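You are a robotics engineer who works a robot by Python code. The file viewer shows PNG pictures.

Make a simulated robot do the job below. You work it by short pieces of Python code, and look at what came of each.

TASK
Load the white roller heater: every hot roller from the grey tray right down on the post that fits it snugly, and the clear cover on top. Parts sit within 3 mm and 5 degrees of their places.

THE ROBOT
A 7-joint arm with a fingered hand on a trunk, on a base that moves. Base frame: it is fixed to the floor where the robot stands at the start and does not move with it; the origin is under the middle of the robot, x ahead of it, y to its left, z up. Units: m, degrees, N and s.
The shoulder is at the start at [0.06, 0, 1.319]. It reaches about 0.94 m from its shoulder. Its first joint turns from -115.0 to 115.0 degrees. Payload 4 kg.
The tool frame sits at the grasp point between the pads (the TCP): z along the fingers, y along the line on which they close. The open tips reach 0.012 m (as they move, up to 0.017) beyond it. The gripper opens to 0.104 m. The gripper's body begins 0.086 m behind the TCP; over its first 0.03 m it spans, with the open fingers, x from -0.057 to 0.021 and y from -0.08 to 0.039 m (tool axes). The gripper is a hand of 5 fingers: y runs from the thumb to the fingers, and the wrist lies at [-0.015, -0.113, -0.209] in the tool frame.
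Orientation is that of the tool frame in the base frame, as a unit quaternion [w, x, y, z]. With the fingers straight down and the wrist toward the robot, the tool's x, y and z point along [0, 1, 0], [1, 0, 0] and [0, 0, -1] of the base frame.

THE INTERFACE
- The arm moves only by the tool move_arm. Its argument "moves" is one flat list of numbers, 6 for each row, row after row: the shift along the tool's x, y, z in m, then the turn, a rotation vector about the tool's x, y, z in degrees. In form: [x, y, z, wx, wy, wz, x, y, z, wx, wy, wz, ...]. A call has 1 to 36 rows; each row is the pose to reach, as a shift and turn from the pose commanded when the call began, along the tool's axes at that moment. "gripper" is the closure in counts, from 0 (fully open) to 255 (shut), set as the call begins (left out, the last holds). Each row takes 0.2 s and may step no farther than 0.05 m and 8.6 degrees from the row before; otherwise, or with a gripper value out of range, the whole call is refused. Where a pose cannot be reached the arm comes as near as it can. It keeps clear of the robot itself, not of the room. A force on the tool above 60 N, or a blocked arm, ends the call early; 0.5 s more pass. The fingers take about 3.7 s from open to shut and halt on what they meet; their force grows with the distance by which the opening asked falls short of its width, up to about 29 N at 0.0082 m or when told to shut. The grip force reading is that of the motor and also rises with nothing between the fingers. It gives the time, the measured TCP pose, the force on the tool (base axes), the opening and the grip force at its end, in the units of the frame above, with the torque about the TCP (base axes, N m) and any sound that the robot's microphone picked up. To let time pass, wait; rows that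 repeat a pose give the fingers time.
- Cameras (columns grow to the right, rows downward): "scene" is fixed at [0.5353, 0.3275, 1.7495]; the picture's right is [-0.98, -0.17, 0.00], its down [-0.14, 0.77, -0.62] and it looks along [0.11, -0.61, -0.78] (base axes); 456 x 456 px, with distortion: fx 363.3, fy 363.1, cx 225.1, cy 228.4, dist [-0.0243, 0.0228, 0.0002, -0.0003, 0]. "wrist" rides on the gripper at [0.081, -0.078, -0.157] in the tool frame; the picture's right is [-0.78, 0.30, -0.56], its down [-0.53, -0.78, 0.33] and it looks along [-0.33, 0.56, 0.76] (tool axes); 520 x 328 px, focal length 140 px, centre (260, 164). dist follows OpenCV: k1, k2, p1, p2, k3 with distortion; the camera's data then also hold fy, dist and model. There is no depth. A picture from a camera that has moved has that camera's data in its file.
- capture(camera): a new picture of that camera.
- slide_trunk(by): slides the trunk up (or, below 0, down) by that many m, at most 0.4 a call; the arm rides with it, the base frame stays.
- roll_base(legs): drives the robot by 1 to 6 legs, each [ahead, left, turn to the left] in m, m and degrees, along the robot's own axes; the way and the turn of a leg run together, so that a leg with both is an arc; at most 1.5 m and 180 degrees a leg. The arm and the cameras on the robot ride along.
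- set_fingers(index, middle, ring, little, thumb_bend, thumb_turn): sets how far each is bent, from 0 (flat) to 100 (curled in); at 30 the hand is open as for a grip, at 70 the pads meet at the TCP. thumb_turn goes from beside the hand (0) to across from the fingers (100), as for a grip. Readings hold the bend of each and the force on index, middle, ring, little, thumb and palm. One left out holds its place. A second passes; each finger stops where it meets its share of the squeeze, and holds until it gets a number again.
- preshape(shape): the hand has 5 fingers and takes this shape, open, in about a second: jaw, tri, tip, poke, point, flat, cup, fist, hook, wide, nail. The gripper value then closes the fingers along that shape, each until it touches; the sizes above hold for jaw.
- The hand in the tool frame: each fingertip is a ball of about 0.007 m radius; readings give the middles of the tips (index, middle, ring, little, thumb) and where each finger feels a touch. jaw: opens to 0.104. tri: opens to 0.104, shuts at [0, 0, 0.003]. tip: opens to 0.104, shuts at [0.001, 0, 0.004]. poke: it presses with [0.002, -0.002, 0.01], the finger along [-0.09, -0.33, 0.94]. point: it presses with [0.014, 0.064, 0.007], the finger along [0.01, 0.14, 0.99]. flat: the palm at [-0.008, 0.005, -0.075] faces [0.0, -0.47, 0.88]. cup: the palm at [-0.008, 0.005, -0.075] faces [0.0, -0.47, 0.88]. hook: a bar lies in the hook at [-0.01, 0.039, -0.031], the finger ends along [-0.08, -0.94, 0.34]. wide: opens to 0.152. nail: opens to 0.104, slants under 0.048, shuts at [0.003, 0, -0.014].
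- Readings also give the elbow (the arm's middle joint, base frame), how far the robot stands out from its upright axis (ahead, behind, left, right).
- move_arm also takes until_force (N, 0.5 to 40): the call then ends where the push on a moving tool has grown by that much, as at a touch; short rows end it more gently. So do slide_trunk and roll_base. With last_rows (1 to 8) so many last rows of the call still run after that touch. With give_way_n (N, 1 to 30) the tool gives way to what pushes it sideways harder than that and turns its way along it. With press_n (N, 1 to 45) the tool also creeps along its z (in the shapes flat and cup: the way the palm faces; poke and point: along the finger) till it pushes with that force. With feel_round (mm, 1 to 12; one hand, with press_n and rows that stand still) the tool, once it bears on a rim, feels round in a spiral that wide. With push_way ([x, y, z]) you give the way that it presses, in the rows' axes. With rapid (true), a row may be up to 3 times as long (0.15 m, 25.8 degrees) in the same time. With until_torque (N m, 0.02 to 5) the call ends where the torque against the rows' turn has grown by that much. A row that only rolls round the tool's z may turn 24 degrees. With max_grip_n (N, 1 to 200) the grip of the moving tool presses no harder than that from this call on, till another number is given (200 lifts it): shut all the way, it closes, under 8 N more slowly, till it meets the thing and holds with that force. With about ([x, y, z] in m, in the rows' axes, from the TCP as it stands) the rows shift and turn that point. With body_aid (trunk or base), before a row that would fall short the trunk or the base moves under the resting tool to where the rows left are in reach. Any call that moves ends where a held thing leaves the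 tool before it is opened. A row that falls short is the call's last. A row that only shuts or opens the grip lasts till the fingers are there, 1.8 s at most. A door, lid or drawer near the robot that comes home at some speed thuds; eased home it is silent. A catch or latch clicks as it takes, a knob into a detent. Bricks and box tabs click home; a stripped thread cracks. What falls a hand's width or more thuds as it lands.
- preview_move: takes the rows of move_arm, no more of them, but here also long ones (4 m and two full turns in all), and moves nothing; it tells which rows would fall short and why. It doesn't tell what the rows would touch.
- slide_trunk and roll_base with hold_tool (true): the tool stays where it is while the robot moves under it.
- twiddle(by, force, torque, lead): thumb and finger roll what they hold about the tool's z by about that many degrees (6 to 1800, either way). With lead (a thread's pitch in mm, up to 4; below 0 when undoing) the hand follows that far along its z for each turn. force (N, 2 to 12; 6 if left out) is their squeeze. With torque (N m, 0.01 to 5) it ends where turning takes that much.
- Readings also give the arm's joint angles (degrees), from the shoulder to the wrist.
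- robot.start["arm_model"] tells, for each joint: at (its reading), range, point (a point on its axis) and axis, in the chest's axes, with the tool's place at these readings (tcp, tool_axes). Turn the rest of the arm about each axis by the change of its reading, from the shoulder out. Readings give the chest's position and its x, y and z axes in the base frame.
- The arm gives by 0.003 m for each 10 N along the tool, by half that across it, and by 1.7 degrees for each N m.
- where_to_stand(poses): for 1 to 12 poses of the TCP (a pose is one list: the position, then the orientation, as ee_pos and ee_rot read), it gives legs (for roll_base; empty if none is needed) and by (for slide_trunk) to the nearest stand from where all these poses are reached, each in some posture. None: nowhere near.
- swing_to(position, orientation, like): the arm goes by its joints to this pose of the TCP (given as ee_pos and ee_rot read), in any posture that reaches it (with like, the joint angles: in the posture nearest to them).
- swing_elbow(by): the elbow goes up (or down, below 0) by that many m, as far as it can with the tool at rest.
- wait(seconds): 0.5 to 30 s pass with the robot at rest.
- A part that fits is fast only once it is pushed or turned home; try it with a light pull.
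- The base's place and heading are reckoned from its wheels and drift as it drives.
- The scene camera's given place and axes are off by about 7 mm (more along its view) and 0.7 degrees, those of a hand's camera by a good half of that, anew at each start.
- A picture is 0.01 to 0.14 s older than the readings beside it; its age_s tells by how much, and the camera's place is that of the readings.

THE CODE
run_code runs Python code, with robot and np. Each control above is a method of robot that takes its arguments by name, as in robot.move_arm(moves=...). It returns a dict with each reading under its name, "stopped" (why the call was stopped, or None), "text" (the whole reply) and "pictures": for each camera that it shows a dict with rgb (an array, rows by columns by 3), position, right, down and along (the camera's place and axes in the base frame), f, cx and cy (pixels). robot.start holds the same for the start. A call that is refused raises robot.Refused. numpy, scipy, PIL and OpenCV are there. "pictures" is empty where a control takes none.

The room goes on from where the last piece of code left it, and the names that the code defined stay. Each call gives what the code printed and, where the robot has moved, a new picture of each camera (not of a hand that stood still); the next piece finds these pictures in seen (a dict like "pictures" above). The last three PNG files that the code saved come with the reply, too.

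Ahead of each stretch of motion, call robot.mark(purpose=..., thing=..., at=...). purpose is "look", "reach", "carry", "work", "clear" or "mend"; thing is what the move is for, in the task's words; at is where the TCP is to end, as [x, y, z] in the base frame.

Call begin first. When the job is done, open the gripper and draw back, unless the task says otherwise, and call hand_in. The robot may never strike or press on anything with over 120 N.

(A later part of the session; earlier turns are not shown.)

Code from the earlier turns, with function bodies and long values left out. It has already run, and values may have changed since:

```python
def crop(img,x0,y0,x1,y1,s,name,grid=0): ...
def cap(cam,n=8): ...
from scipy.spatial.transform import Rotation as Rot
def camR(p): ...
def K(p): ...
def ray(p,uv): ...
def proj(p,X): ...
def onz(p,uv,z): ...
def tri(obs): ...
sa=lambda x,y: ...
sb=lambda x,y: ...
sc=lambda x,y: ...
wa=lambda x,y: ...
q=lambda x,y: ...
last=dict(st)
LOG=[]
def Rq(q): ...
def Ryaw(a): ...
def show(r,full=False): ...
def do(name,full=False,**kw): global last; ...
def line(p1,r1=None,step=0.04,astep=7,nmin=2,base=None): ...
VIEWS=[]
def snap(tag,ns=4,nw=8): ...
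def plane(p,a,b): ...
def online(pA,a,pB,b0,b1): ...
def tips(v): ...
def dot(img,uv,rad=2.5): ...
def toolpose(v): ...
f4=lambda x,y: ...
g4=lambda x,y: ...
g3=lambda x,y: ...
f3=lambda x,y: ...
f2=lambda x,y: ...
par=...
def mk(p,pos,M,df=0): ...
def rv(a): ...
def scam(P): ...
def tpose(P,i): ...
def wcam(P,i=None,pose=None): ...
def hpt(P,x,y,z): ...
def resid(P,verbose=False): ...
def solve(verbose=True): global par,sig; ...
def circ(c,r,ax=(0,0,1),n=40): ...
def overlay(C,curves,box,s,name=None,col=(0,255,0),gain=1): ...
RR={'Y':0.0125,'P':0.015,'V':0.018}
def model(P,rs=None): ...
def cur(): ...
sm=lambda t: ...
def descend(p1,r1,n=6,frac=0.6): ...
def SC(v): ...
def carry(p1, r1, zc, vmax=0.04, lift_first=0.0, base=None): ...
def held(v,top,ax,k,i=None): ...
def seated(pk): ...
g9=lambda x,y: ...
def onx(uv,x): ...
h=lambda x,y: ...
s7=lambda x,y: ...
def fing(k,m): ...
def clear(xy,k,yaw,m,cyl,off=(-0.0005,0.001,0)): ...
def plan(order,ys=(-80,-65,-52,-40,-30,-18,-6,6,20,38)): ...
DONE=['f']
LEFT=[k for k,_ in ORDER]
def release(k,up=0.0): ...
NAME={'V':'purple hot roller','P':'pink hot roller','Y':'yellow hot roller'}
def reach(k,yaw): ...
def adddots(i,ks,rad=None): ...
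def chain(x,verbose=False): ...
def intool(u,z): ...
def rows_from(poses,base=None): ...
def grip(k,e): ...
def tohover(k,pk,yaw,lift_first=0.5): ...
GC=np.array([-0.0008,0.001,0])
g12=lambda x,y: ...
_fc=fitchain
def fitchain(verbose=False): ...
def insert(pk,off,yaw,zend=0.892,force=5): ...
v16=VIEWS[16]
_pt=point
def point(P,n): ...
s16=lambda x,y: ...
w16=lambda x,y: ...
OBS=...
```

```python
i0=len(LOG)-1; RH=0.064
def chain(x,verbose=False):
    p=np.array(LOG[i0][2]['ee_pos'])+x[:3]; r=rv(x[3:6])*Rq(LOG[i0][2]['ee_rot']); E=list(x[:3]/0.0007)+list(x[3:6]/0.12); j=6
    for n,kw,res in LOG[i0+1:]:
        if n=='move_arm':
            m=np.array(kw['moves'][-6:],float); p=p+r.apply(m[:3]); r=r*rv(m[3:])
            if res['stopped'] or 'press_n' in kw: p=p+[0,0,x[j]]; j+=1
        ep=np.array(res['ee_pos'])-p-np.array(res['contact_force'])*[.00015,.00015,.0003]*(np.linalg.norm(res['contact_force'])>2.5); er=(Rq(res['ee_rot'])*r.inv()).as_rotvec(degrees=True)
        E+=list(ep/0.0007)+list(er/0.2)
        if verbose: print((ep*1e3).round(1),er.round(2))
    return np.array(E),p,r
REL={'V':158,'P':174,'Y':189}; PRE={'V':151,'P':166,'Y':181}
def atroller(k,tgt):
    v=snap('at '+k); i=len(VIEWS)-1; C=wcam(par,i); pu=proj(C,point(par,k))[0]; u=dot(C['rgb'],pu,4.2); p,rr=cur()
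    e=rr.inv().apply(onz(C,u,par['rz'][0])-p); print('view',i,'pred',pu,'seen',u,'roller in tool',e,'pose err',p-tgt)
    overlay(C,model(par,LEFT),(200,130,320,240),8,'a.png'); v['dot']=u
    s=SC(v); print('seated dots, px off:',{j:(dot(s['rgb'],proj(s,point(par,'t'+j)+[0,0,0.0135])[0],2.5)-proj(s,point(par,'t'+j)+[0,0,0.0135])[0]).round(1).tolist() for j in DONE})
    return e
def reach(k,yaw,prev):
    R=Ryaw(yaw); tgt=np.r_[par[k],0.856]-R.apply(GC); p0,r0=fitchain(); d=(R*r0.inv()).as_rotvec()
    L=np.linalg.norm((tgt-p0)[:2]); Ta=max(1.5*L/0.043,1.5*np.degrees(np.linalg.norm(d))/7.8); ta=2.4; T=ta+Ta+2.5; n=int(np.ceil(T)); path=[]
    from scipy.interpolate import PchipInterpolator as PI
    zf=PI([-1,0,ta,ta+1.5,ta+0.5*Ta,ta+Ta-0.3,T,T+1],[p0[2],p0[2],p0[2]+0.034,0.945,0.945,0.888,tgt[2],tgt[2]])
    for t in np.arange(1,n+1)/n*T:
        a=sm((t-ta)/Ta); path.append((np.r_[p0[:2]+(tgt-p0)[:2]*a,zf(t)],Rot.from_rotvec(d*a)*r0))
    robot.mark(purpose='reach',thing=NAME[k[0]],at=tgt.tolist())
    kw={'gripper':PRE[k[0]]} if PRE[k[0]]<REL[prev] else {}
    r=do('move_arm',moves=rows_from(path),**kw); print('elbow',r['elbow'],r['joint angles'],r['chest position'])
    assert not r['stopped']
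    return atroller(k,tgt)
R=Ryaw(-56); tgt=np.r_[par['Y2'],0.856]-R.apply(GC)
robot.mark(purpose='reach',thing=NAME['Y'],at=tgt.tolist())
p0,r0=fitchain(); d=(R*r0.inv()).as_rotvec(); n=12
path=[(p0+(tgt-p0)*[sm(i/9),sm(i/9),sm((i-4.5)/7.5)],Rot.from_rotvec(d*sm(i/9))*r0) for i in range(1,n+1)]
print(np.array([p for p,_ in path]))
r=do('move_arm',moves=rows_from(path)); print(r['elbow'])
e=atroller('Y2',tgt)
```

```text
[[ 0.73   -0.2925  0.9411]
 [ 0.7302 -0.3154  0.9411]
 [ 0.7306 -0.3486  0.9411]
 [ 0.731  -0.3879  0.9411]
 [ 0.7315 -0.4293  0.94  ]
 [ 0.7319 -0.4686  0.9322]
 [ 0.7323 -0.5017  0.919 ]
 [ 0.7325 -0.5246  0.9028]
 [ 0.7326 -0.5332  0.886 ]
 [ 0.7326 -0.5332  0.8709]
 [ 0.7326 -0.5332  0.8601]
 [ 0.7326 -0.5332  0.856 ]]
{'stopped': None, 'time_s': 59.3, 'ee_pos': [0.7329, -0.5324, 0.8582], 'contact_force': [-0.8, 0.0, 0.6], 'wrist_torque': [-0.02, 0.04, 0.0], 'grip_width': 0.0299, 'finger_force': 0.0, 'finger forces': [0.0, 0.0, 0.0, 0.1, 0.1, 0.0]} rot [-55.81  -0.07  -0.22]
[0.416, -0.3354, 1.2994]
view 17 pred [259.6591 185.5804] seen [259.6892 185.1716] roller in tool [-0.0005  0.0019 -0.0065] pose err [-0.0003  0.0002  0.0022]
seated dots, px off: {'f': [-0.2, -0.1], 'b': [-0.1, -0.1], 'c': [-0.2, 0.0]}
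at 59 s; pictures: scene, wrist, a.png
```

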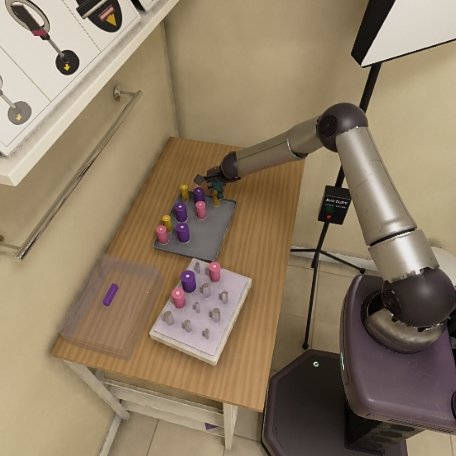

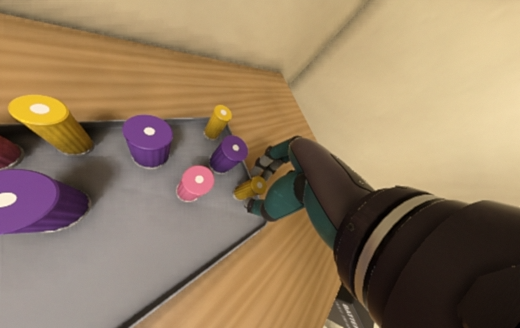

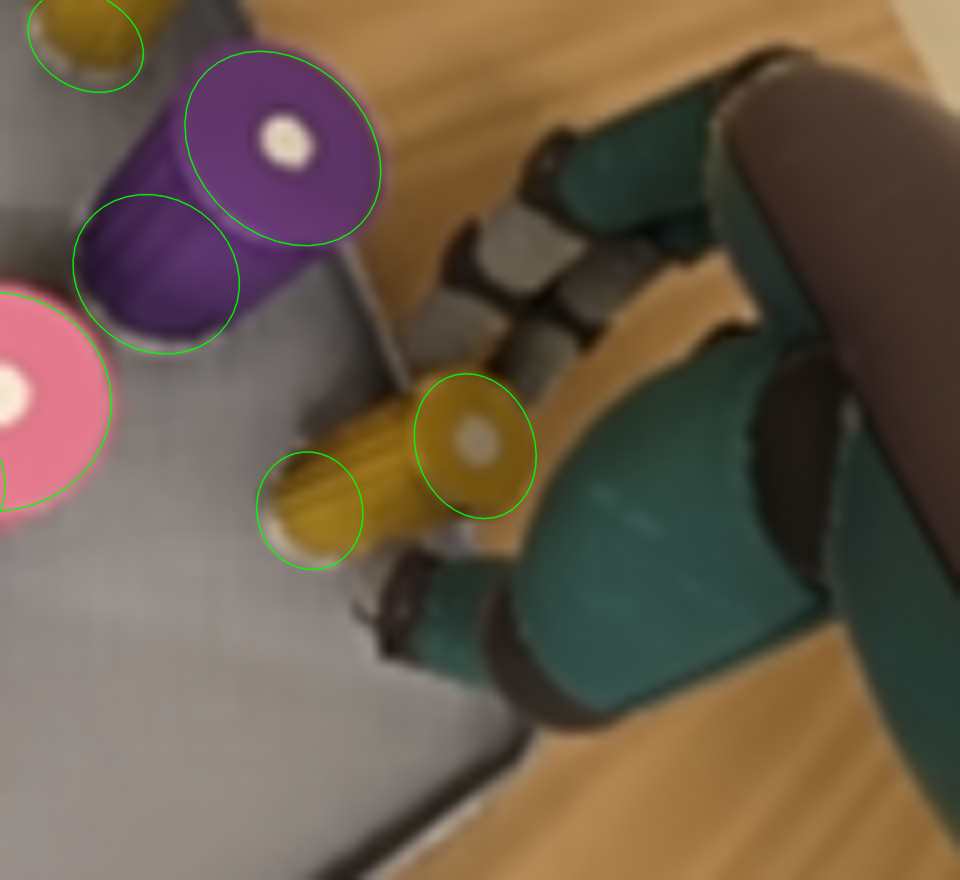

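```python
def grip(k,e):
    global ZG
    d=(np.array(e)-GC)[:2]; n=np.linalg.norm(d); dz=cur()[0][2]-0.856; dz=dz if abs(dz)>0.0012 else 0
    if n>0.0022: do('move_arm',moves=[d[0],d[1],dz,0,0,0]); d=d*0; dz=0
    if n<0.0007: d=d*0
    r=do('move_arm',moves=[d[0],d[1],dz,0,0,0]*(4 if d.any() or dz else 1),gripper=255,max_grip_n=12)
    w=cap('wrist',4); ZG=cur()[0][2]; print('held dot',dot(w['rgb'],(260.6,185.2),4.2),r.get('touch'),ZG)
    ff=r['finger forces']; assert ff[4]>7 and min(ff[:2])>2,ff
    LEFT.remove(k)
adddots(17,['Y2','P1','V1','V2','Y1'])
grip('Y2',e); top=tohover('Y2','a',-56,0.7)
```

```text
{'stopped': None, 'time_s': 60.6, 'ee_pos': [0.7328, -0.5328, 0.8557], 'contact_force': [0.1, 0.4, 0.8], 'wrist_torque': [0.01, 0.01, 0.02], 'grip_width': 0.018, 'finger_force': 9.4, 'finger forces': [4.0, 5.2, 0.0, 0.1, 8.6, 0.1]} rot [-55.81  -0.07  -0.22]
held dot [261.0621 184.8378] [[0.0055, 0.0116, 0.0035], [-0.0049, 0.0128, 0.0034], None, None, [-0.0001, -0.0112, 0.0024]] 0.8555544991414191
{'stopped': None, 'time_s': 65.4, 'ee_pos': [0.7249, -0.2214, 0.9594], 'contact_force': [-0.4, 0.7, -1.0], 'wrist_torque': [-0.03, -0.01, 0.01], 'grip_width': 0.0181, 'finger_force': 12.0, 'finger forces': [4.7, 6.3, 0.0, 0.0, 11.0, 0.0]} rot [-55.81  -0.08   0.14]
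elbow [0.4281, -0.1958, 1.436] [41.0, 40.0, 35.1, 111.2, 87.6, -42.5, -63.9] [[0.0057, 0.0122, 0.0032], [-0.0061, 0.013, 0.0032], None, None, [-0.0011, -0.011, 0.003]]
view 18 dot [261.4057 184.785 ] [-0.0017  0.0027 -0.0086] pose err [ 0.0009 -0.0009  0.0009]
at 65 s; pictures: scene, wrist, a.png, b.png, c.png
```

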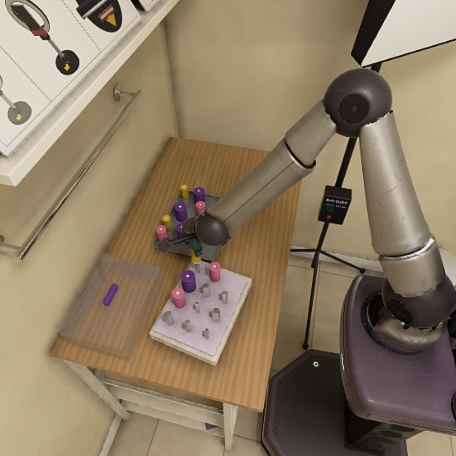

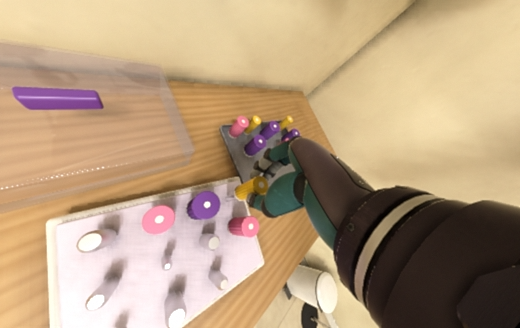

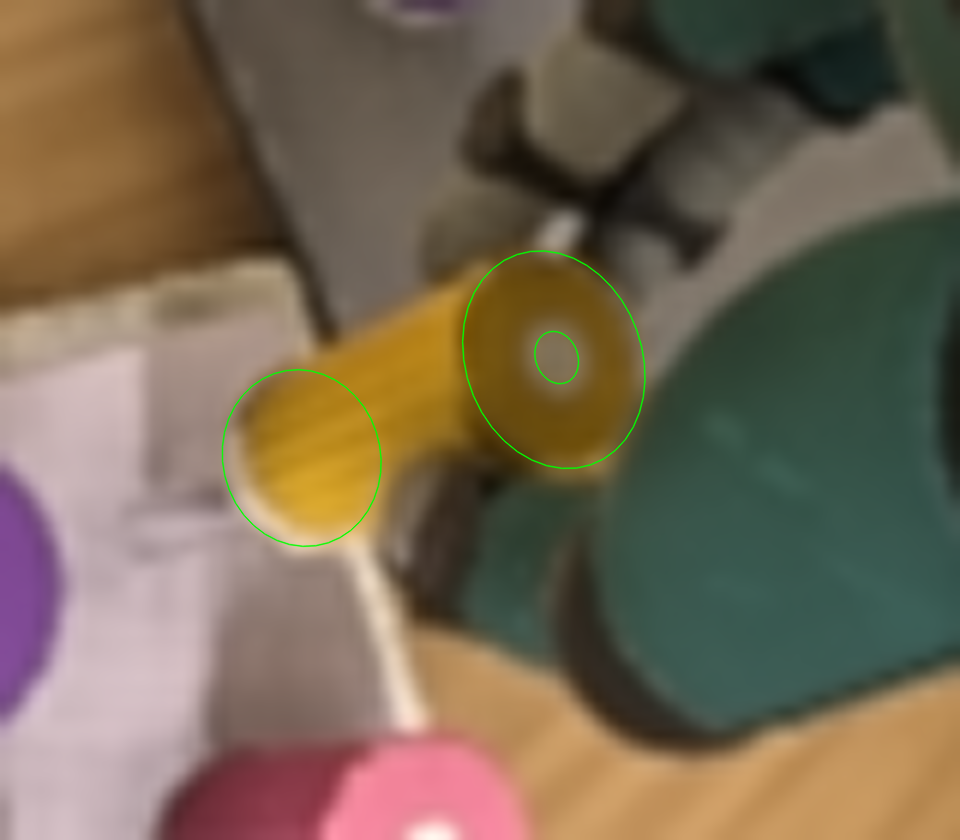

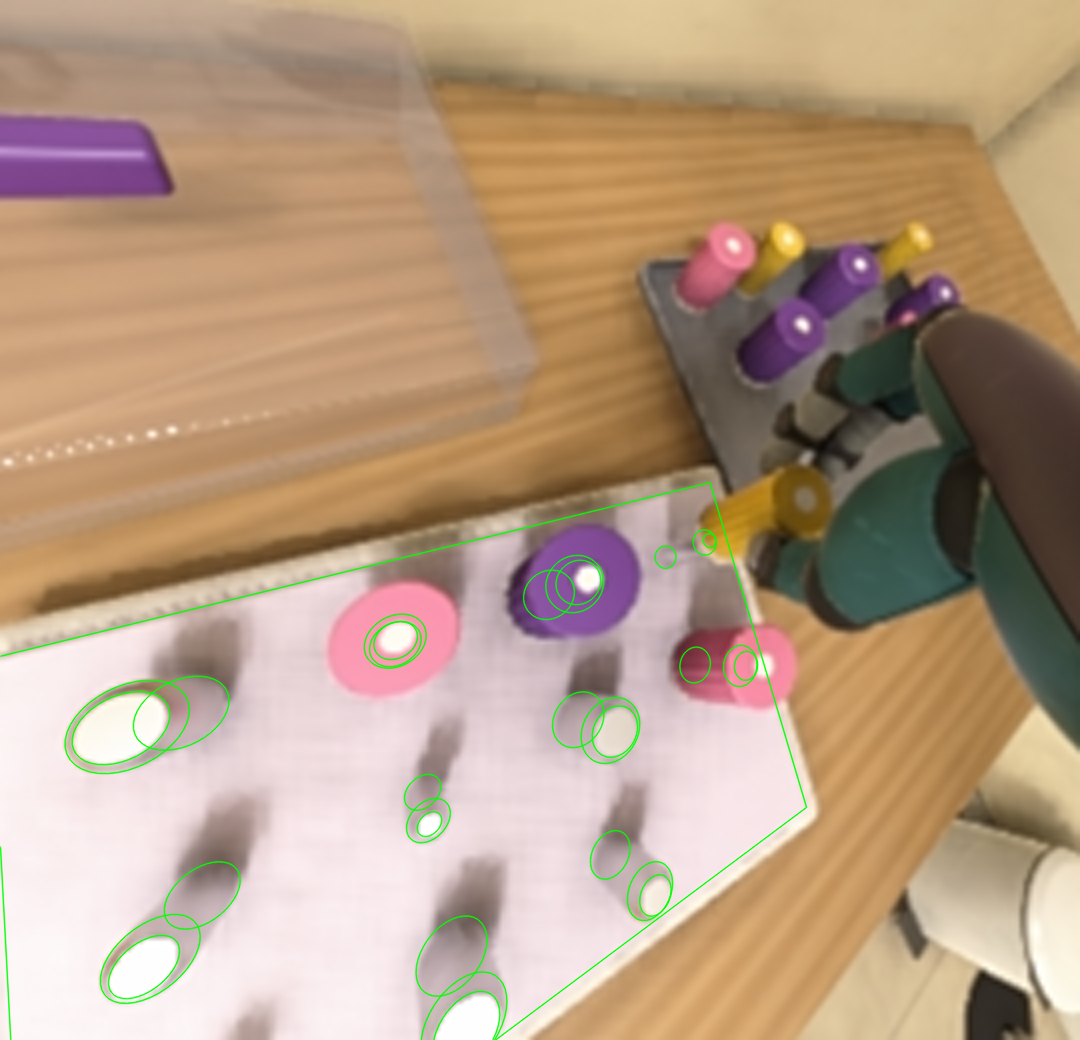

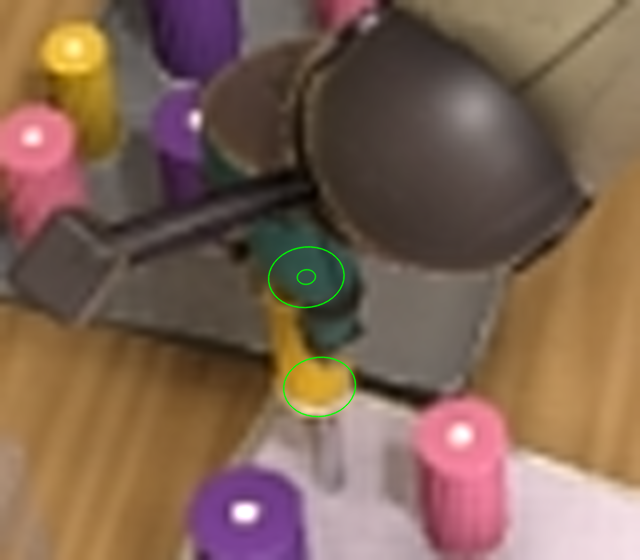

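```python
def insert(pk,off,yaw,force=5):
    R=Ryaw(yaw); t=point(par,'t'+pk); pc,rc=fitchain(); zend=ZG+0.036
    u0=dot(VIEWS[-1]['w']['rgb'],(260.6,185.2),4.2)
    xy=t[:2]-R.apply(np.r_[off[:2],0.055])[:2]
    zs=np.r_[np.linspace(pc[2]-0.004,zend,int(np.ceil((pc[2]-0.004-zend)/0.005))+1)]
    r=do('move_arm',moves=rows_from([(np.r_[xy,z],R) for z in zs]),until_force=force)
    v=snap('in '+pk,2,4); u=dot(v['w']['rgb'],u0,4.2); z=cur()[0][2]
    ok=bool(r['stopped']) and z-ZG<0.046 and np.linalg.norm(u-u0)<1.5
    print('z-ZG',z-ZG,'dot',u-u0,'ok',ok,r.get('sound'))
    overlay(wcam(par,len(VIEWS)-1),seated(pk),(150,110,330,290),5,'b.png')
    if ok: DONE.append(pk)
    return ok
def release(k):
    p,_=cur(); robot.mark(purpose='clear',thing=NAME[k],at=[p[0],p[1],p[2]+0.03]); w=last['grip_width']
    r=do('move_arm',moves=[0]*6,gripper=REL[k]); assert max(r['finger forces'])<0.5 and r['grip_width']>w+0.004
if insert('a',[-0.0018,0.002],-56):
    release('Y'); e=reach('V4',-60,'Y')
```

```text
{'stopped': "stopped in row 14: the force on the tool changed by as much as was asked; the commanded pose now lies on the row's line, as far along as the tool got", 'time_s': 68.8, 'ee_pos': [0.7241, -0.2184, 0.8973], 'contact_force': [-0.4, -0.1, 1.0], 'wrist_torque': [0.0, 0.01, -0.02], 'grip_width': 0.0181, 'finger_force': 12.3, 'finger forces': [4.9, 6.9, 0.0, 0.1, 11.4, 0.0]} rot [-55.81  -0.08   0.14]
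z-ZG 0.04206024670599262 dot [0.2324 0.0771] ok True None
{'stopped': None, 'time_s': 70.2, 'ee_pos': [0.724, -0.2186, 0.8971], 'contact_force': [0.4, 0.1, 0.5], 'wrist_torque': [0.05, -0.01, -0.02], 'grip_width': 0.0257, 'finger_force': 0.0, 'finger forces': [0.0, 0.0, 0.0, 0.1, 0.1, 0.0]} rot [-55.81  -0.08   0.14]
{'stopped': None, 'time_s': 73.0, 'ee_pos': [0.8087, -0.363, 0.8563], 'contact_force': [-0.9, -0.1, 0.3], 'wrist_torque': [0.01, 0.0, 0.0], 'grip_width': 0.0409, 'finger_force': 0.1, 'finger forces': [0.0, 0.0, 0.0, 0.1, 0.0, 0.0]} rot [-59.51  -0.05   0.25]
elbow [0.4971, -0.2592, 1.3226] [42.4, 64.4, 26.7, 80.4, 86.1, -36.4, -76.9] [0.2026, -0.0487, 1.1679]
view 20 pred [260.7648 185.8914] seen [260.1177 186.0682] roller in tool [-0.0004 -0.0001 -0.0088] pose err [ 0.0006 -0.0001 -0.0002]
seated dots, px off: {'f': [-0.2, -0.1], 'b': [-0.1, -0.1], 'c': [-0.2, 0.0], 'a': [-0.3, 0.1]}
at 73 s; pictures: scene, wrist, b.png, a.png
```

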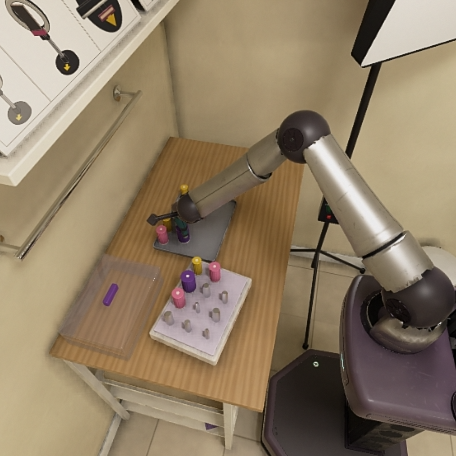

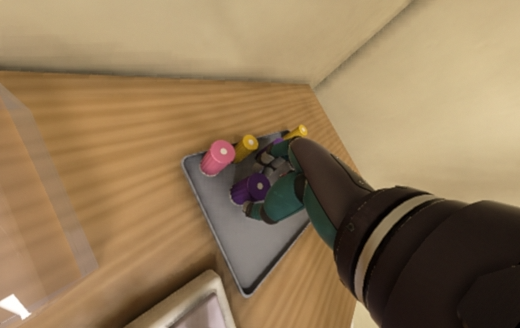

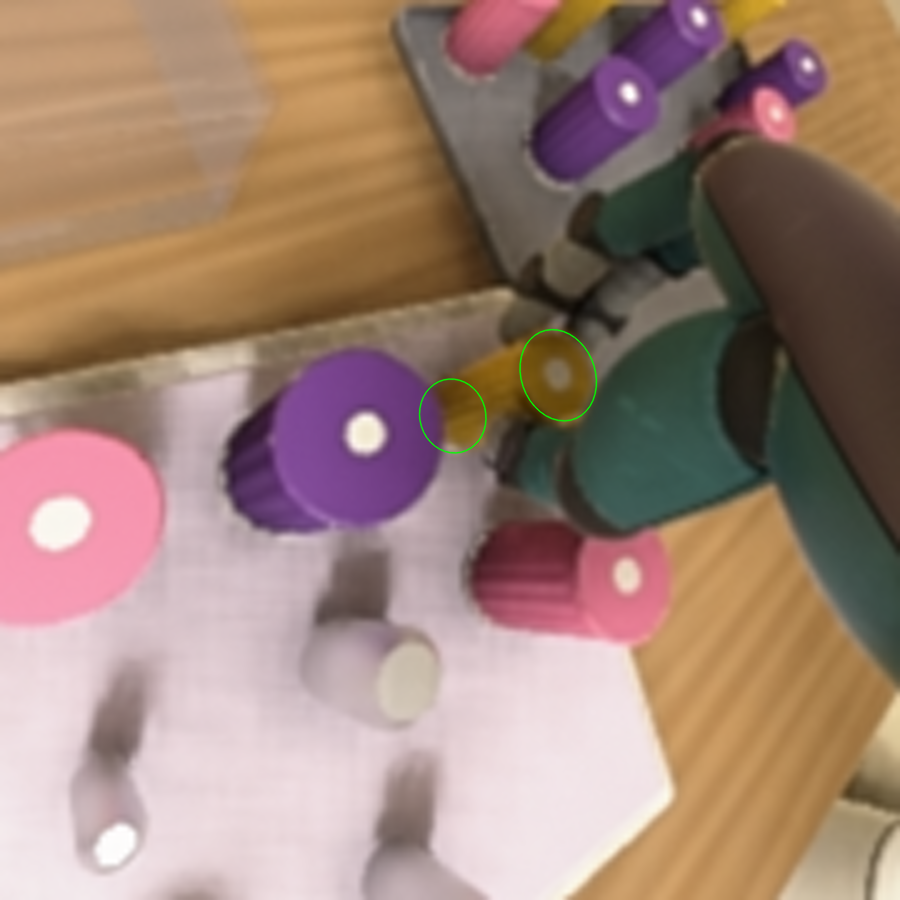

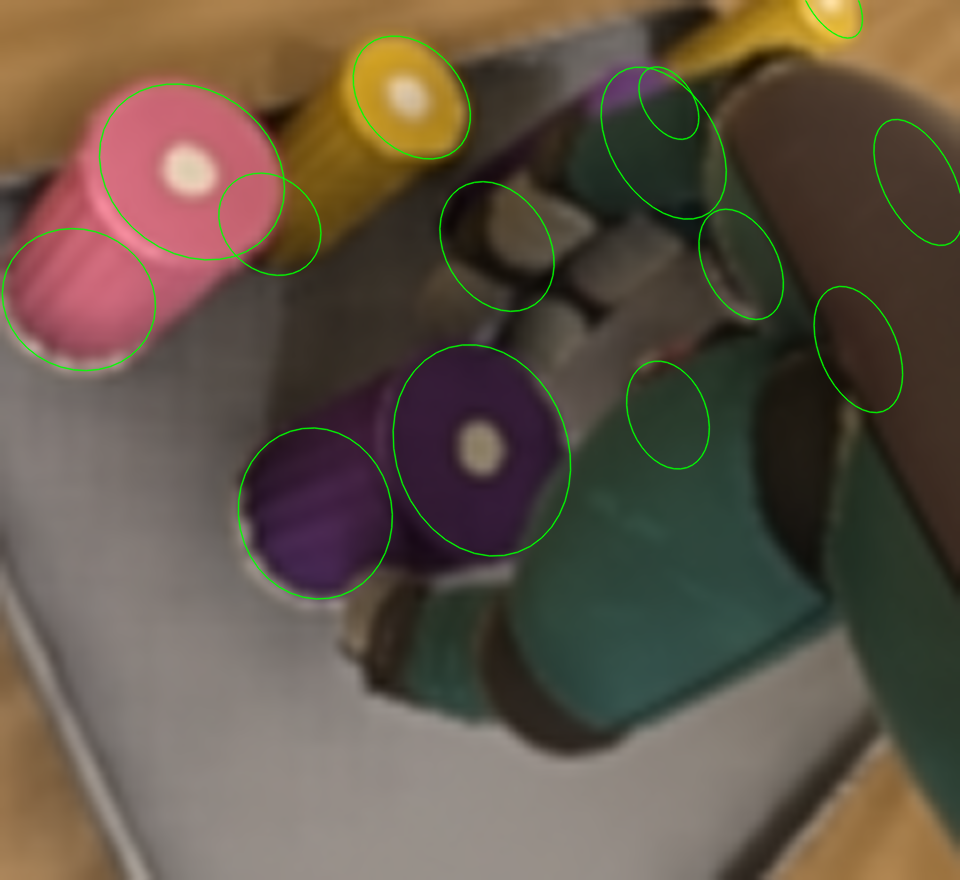

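```python
GC=np.array([-0.0008,0.0013,0])
grip('V4',e); top=tohover('V4','d',-61,0.5)
```

```text
{'stopped': None, 'time_s': 74.4, 'ee_pos': [0.8085, -0.3628, 0.8561], 'contact_force': [-0.6, 0.4, 0.2], 'wrist_torque': [-0.02, 0.0, 0.03], 'grip_width': 0.0335, 'finger_force': 10.2, 'finger forces': [3.4, 4.4, 0.1, 0.0, 7.9, 0.0]} rot [-60.09   0.03   0.11]
held dot [260.9861 184.3849] [[0.0059, 0.0205, 0.0033], [-0.0089, 0.0192, 0.0038], None, None, [-0.0007, -0.0169, 0.0037]] 0.8561152865672452
{'stopped': None, 'time_s': 77.7, 'ee_pos': [0.6836, -0.1533, 0.9593], 'contact_force': [-0.3, -0.6, -0.2], 'wrist_torque': [0.01, 0.01, 0.0], 'grip_width': 0.0313, 'finger_force': 12.5, 'finger forces': [4.5, 6.2, 0.0, 0.0, 10.7, 0.0]} rot [-61.18   0.16  -0.28]
elbow [0.4358, -0.1592, 1.451] [32.2, 36.0, 36.0, 119.2, 91.7, -49.8, -50.4] [[0.0073, 0.0198, 0.0041], [-0.0078, 0.019, 0.0045], None, None, [-0.0003, -0.0171, 0.0023]]
view 21 dot [261.0395 184.8586] [-0.0012  0.0023 -0.0086] pose err [0.0003 0.0002 0.0007]
at 78 s; pictures: scene, wrist, a.png, b.png, c.png
```

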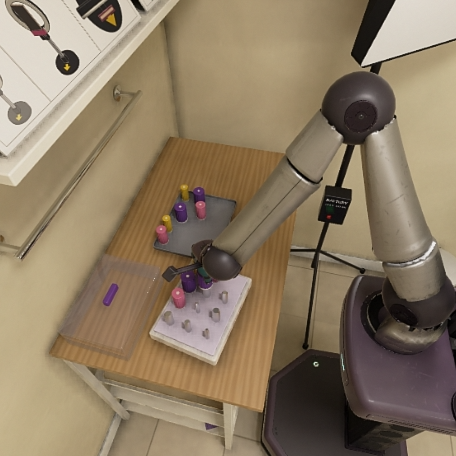

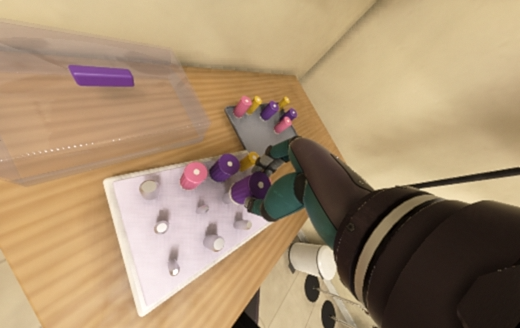

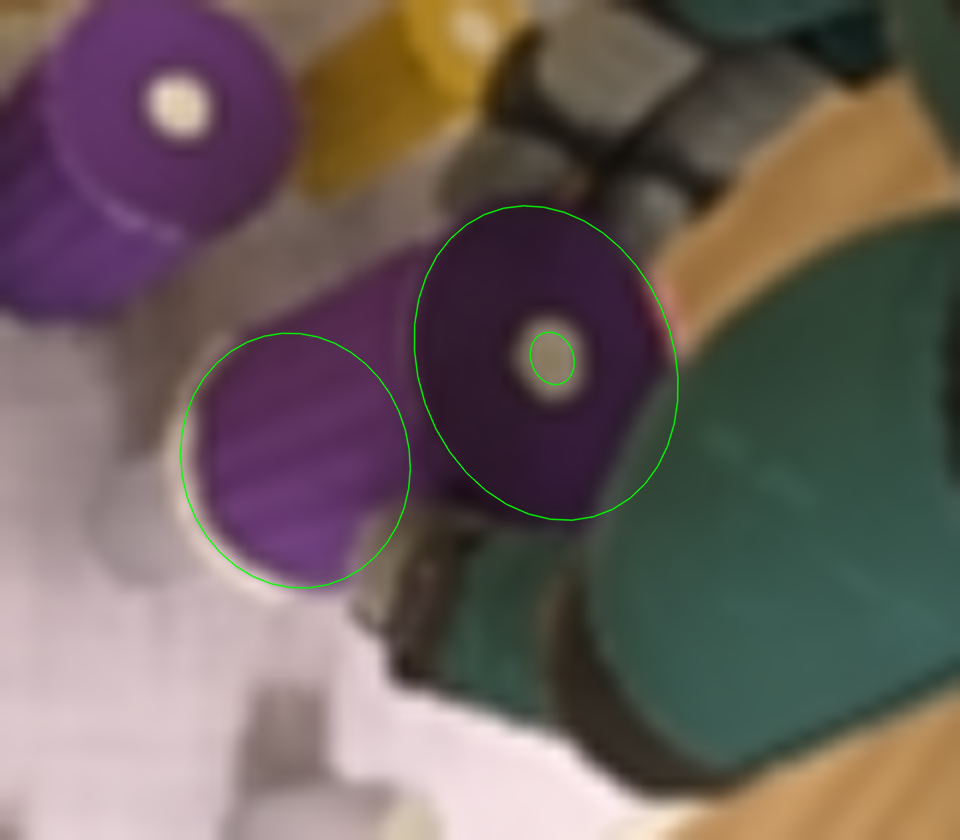

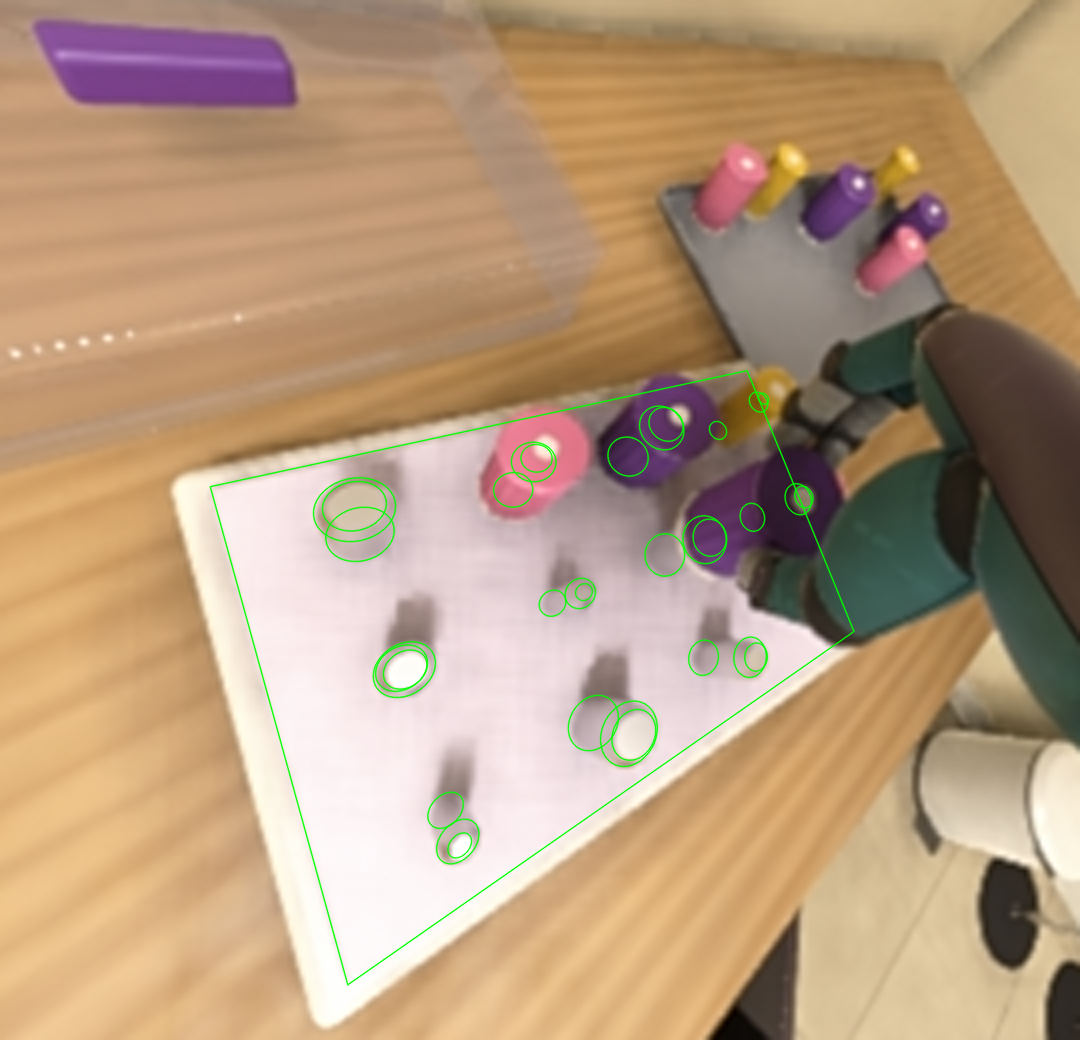

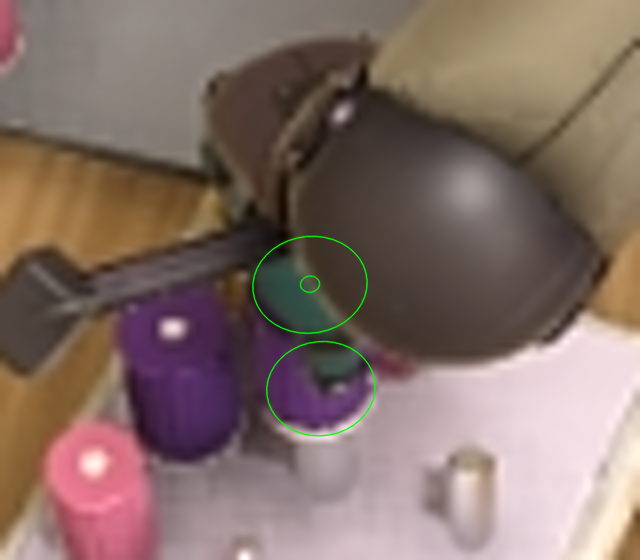

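```python
def pickclear(k,m,ys=range(-80,0,10)): return {y:round(clear(par[k],k[0],y,m,[(par[j],RR[j[0]],0) for j in LEFT if j!=k])) for y in ys}
print(pickclear('P3',0.008))
if insert('d',[-0.0005,0.0012],-61):
    release('V'); e=reach('P3',-38,'V')
```

```text
{-80: -8, -70: -8, -60: -3, -50: 4, -40: 10, -30: 14, -20: 19, -10: 24}
{'stopped': "stopped in row 14: the force on the tool changed by as much as was asked; the commanded pose now lies on the row's line, as far along as the tool got", 'time_s': 81.1, 'ee_pos': [0.6829, -0.1532, 0.9001], 'contact_force': [0.2, -0.4, 0.4], 'wrist_torque': [-0.03, -0.01, 0.02], 'grip_width': 0.0305, 'finger_force': 12.1, 'finger forces': [5.4, 6.8, 0.1, 0.0, 11.2, 0.0]} rot [-61.18   0.16  -0.28]
z-ZG 0.04366367470220989 dot [0.2501 0.1625] ok True None
{'stopped': None, 'time_s': 82.5, 'ee_pos': [0.6827, -0.1533, 0.9], 'contact_force': [0.4, 0.2, -0.1], 'wrist_torque': [0.0, 0.0, -0.02], 'grip_width': 0.0391, 'finger_force': 0.1, 'finger forces': [0.1, 0.1, 0.0, 0.0, 0.1, 0.1]} rot [-61.18   0.16  -0.28]
{'stopped': None, 'time_s': 86.3, 'ee_pos': [0.8692, -0.3441, 0.8554], 'contact_force': [1.2, 0.5, -0.4], 'wrist_torque': [0.0, 0.01, -0.04], 'grip_width': 0.0391, 'finger_force': 0.0, 'finger forces': [0.1, 0.0, 0.0, 0.0, 0.0, 0.1]} rot [-37.95   0.05   0.1 ]
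elbow [0.5008, -0.2722, 1.294] [42.5, 69.4, 31.0, 71.2, 91.0, -26.8, -104.1] [0.2035, -0.0488, 1.1673]
view 23 pred [260.6158 184.7922] seen [260.7362 185.0889] roller in tool [-0.0006  0.0014 -0.0092] pose err [-0.0007 -0.0002 -0.0006]
seated dots, px off: {'f': [-0.2, -0.1], 'b': [-0.1, -0.1], 'c': [-0.2, 0.0], 'a': [-0.3, 0.1], 'd': [0.2, 0.1]}
at 86 s; pictures: scene, wrist, b.png, a.png
```

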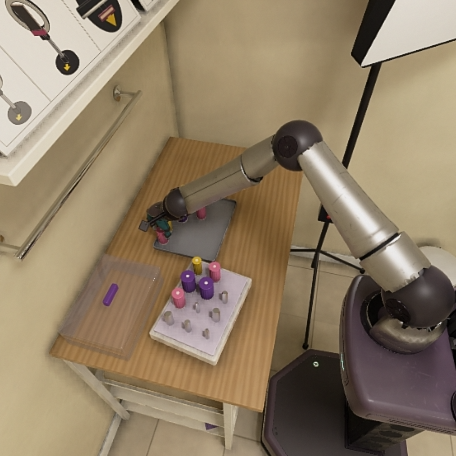

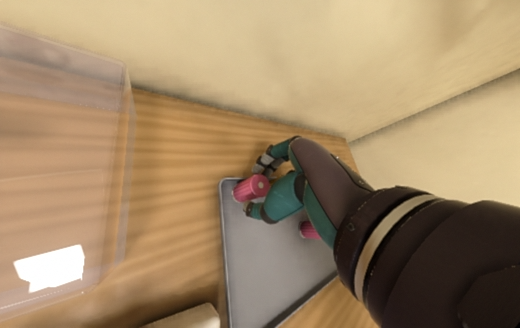

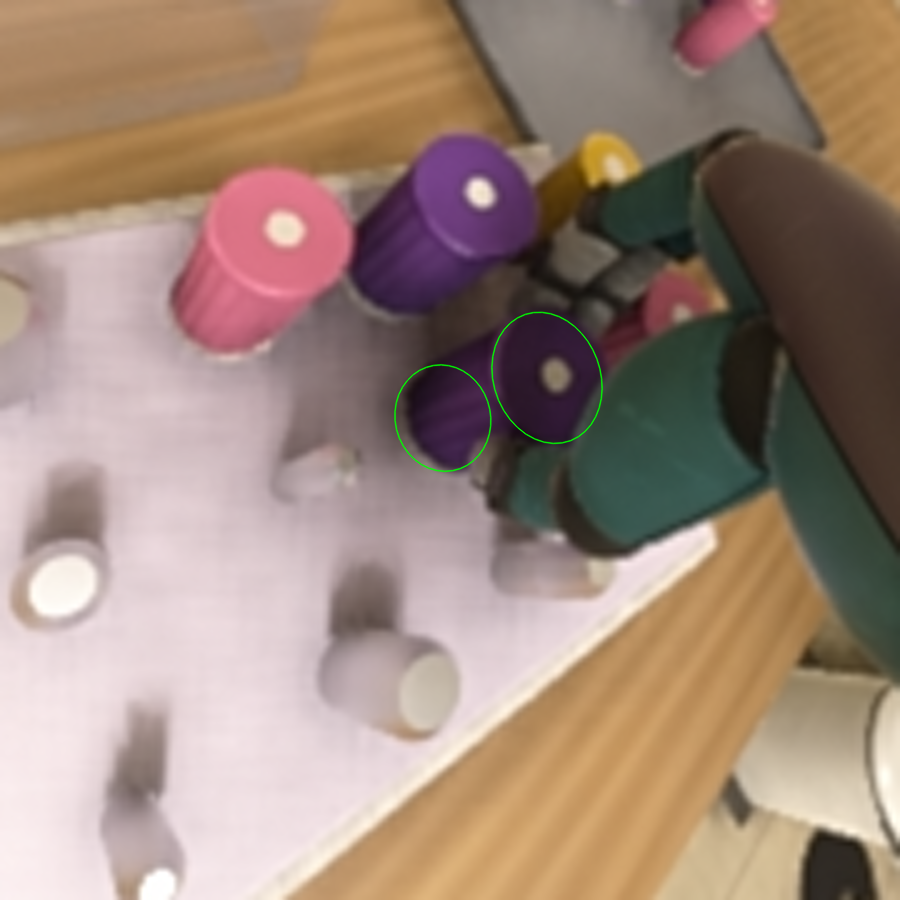

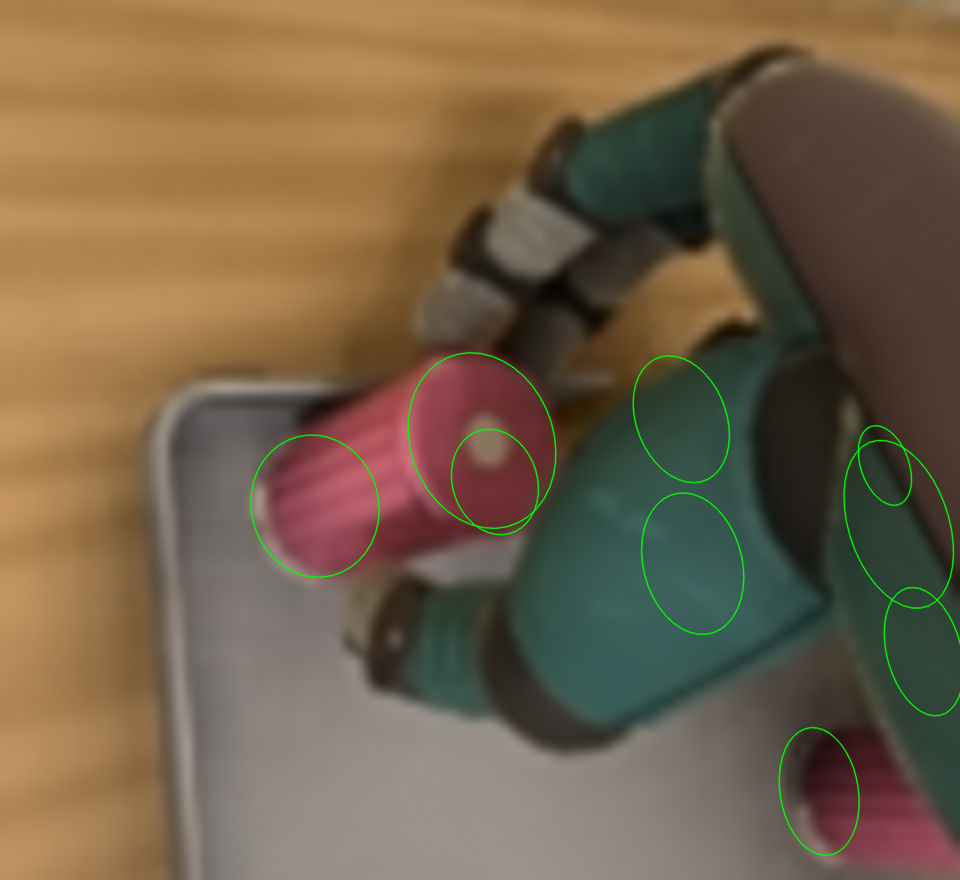

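```python
grip('P3',e); top=tohover('P3','e',-65,0.4)
```

```text
{'stopped': None, 'time_s': 88.3, 'ee_pos': [0.8691, -0.3442, 0.8553], 'contact_force': [0.2, -0.3, 0.8], 'wrist_torque': [-0.04, 0.0, 0.01], 'grip_width': 0.0238, 'finger_force': 12.2, 'finger forces': [6.5, 6.3, 0.0, 0.0, 11.6, 0.1]} rot [-37.95   0.05   0.1 ]
held dot [261.262  185.3191] [[0.0066, 0.014, 0.0043], [-0.0061, 0.0153, 0.0039], None, None, [-0.0005, -0.0151, 0.004]] 0.855346818609463
{'stopped': None, 'time_s': 92.8, 'ee_pos': [0.6322, -0.1405, 0.9587], 'contact_force': [-0.1, 0.0, -0.2], 'wrist_torque': [0.0, 0.0, -0.04], 'grip_width': 0.024, 'finger_force': 11.7, 'finger forces': [6.3, 5.8, 0.1, 0.0, 10.9, 0.0]} rot [-64.71  -0.14  -0.09]
elbow [0.4156, -0.1425, 1.4691] [31.1, 31.3, 36.2, 128.0, 92.3, -50.1, -41.6] [[0.0059, 0.0135, 0.0045], [-0.0063, 0.015, 0.0044], None, None, [-0.0001, -0.0151, 0.0029]]
view 24 dot [261.0699 185.2748] [-0.0014  0.0018 -0.0086] pose err [ 0.0008  0.0008 -0.0002]
at 93 s; pictures: scene, wrist, a.png, b.png, c.png
```

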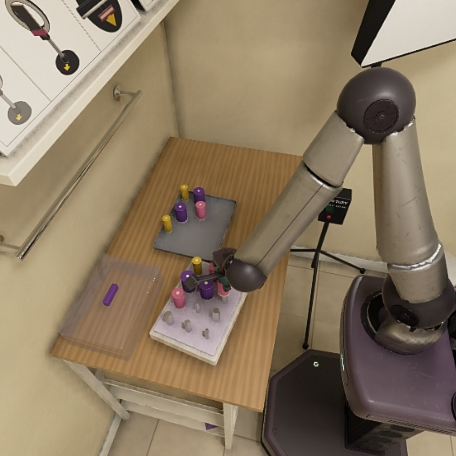

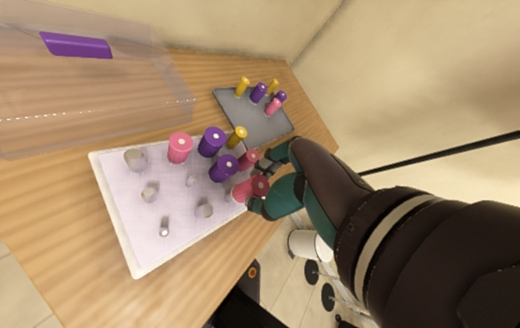

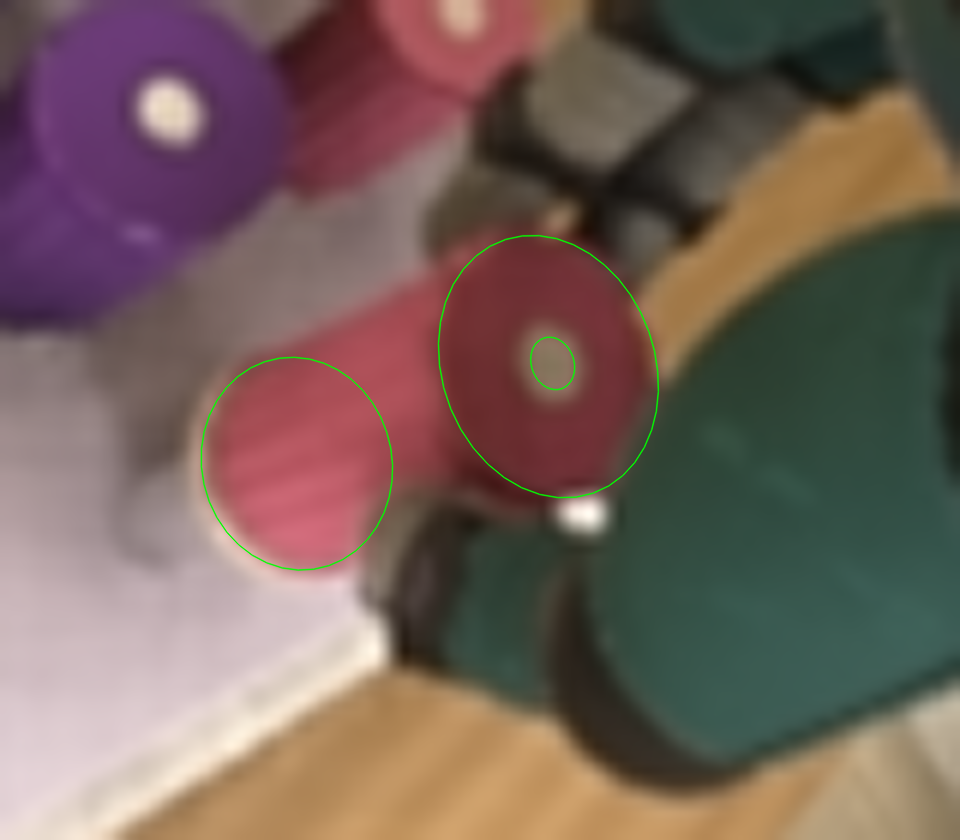

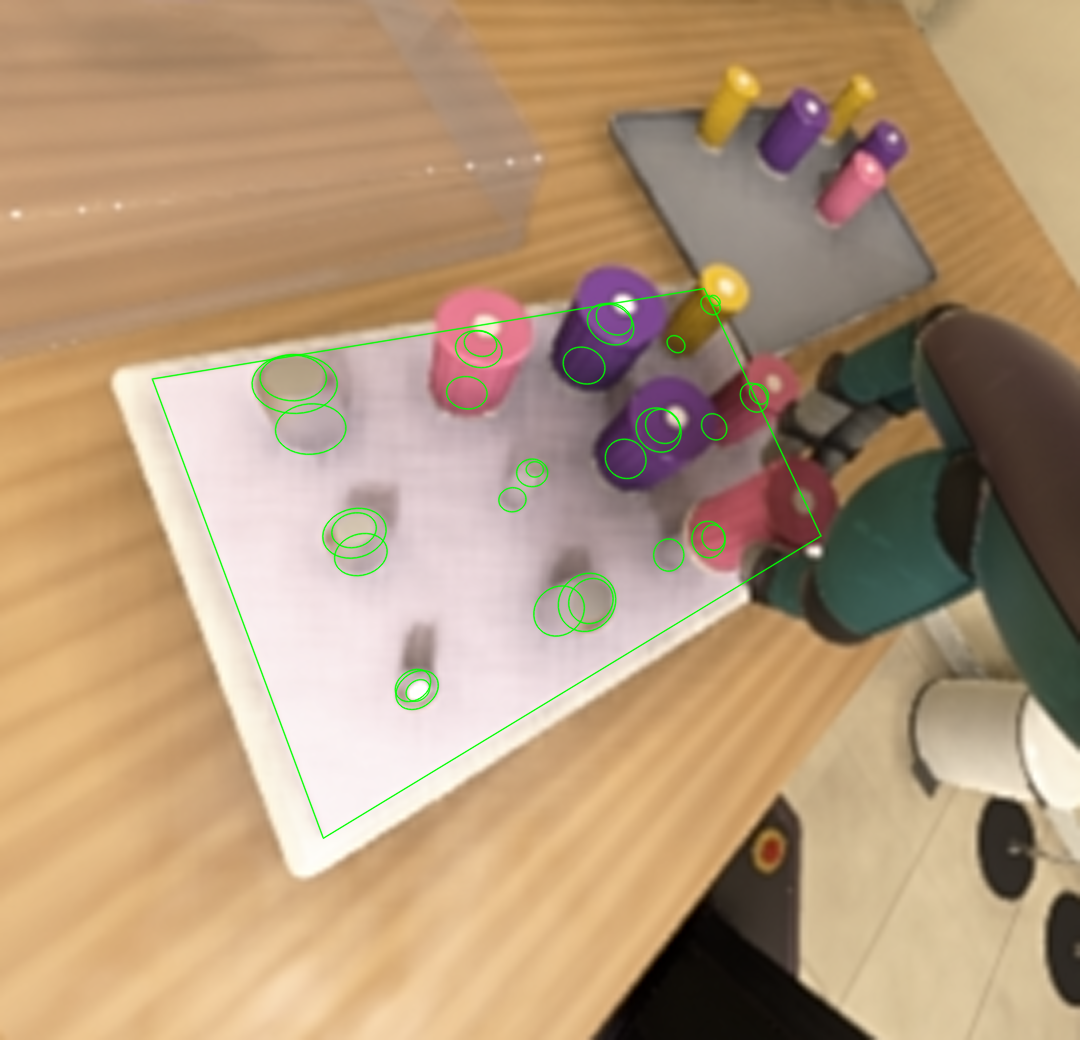

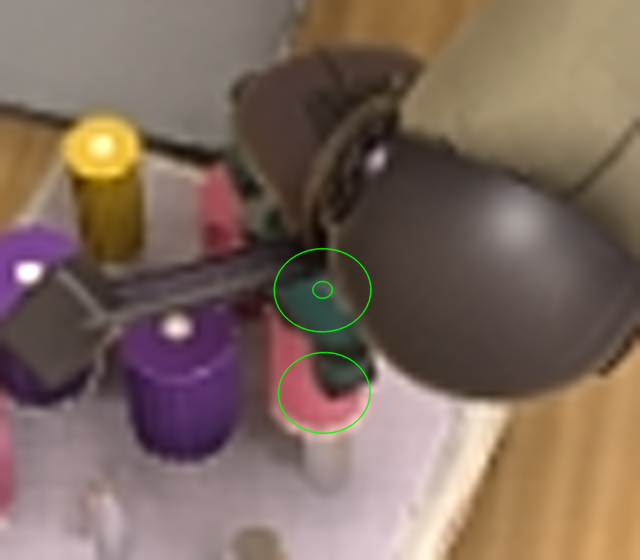

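```python
print(pickclear('Y3',0.008))
if insert('e',[-0.0008,0.0008],-65):
    release('P'); e=reach('Y3',-55,'P')
```

```text
{-80: 8, -70: 14, -60: 20, -50: 26, -40: 30, -30: 34, -20: 38, -10: 36}
{'stopped': "stopped in row 14: the force on the tool changed by as much as was asked; the commanded pose now lies on the row's line, as far along as the tool got", 'time_s': 96.2, 'ee_pos': [0.6304, -0.1419, 0.8982], 'contact_force': [0.7, -0.4, -0.1], 'wrist_torque': [-0.01, -0.01, 0.0], 'grip_width': 0.0237, 'finger_force': 11.8, 'finger forces': [6.1, 5.3, 0.1, 0.0, 11.3, 0.1]} rot [-64.71  -0.03  -0.11]
z-ZG 0.042649533186151056 dot [0.3729 0.1355] ok True None
{'stopped': None, 'time_s': 97.6, 'ee_pos': [0.6303, -0.1418, 0.8985], 'contact_force': [0.5, -0.1, -0.3], 'wrist_torque': [-0.03, 0.01, 0.02], 'grip_width': 0.0318, 'finger_force': 0.0, 'finger forces': [0.1, 0.1, 0.1, 0.0, 0.1, 0.1]} rot [-64.71  -0.14  -0.09]
{'stopped': None, 'time_s': 102.2, 'ee_pos': [0.8664, -0.3897, 0.8588], 'contact_force': [-0.1, 0.9, 0.1], 'wrist_torque': [0.01, -0.03, -0.01], 'grip_width': 0.0314, 'finger_force': 0.1, 'finger forces': [0.0, 0.0, 0.0, 0.0, 0.0, 0.0]} rot [-54.72   0.18   0.18]
elbow [0.5136, -0.2671, 1.2763] [41.0, 71.6, 29.2, 63.7, 96.3, -35.9, -97.2] [0.202, -0.0498, 1.1691]
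view 26 pred [259.8795 185.3917] seen [260.3059 185.8486] roller in tool [-0.0017  0.0015 -0.0066] pose err [-0.0003  0.0004  0.002 ]
seated dots, px off: {'f': [-0.2, -0.1], 'b': [-0.1, -0.1], 'c': [-0.2, 0.0], 'a': [-0.3, 0.1], 'd': [0.2, 0.1], 'e': [0.0, 0.3]}
at 102 s; pictures: scene, wrist, b.png, a.png
```

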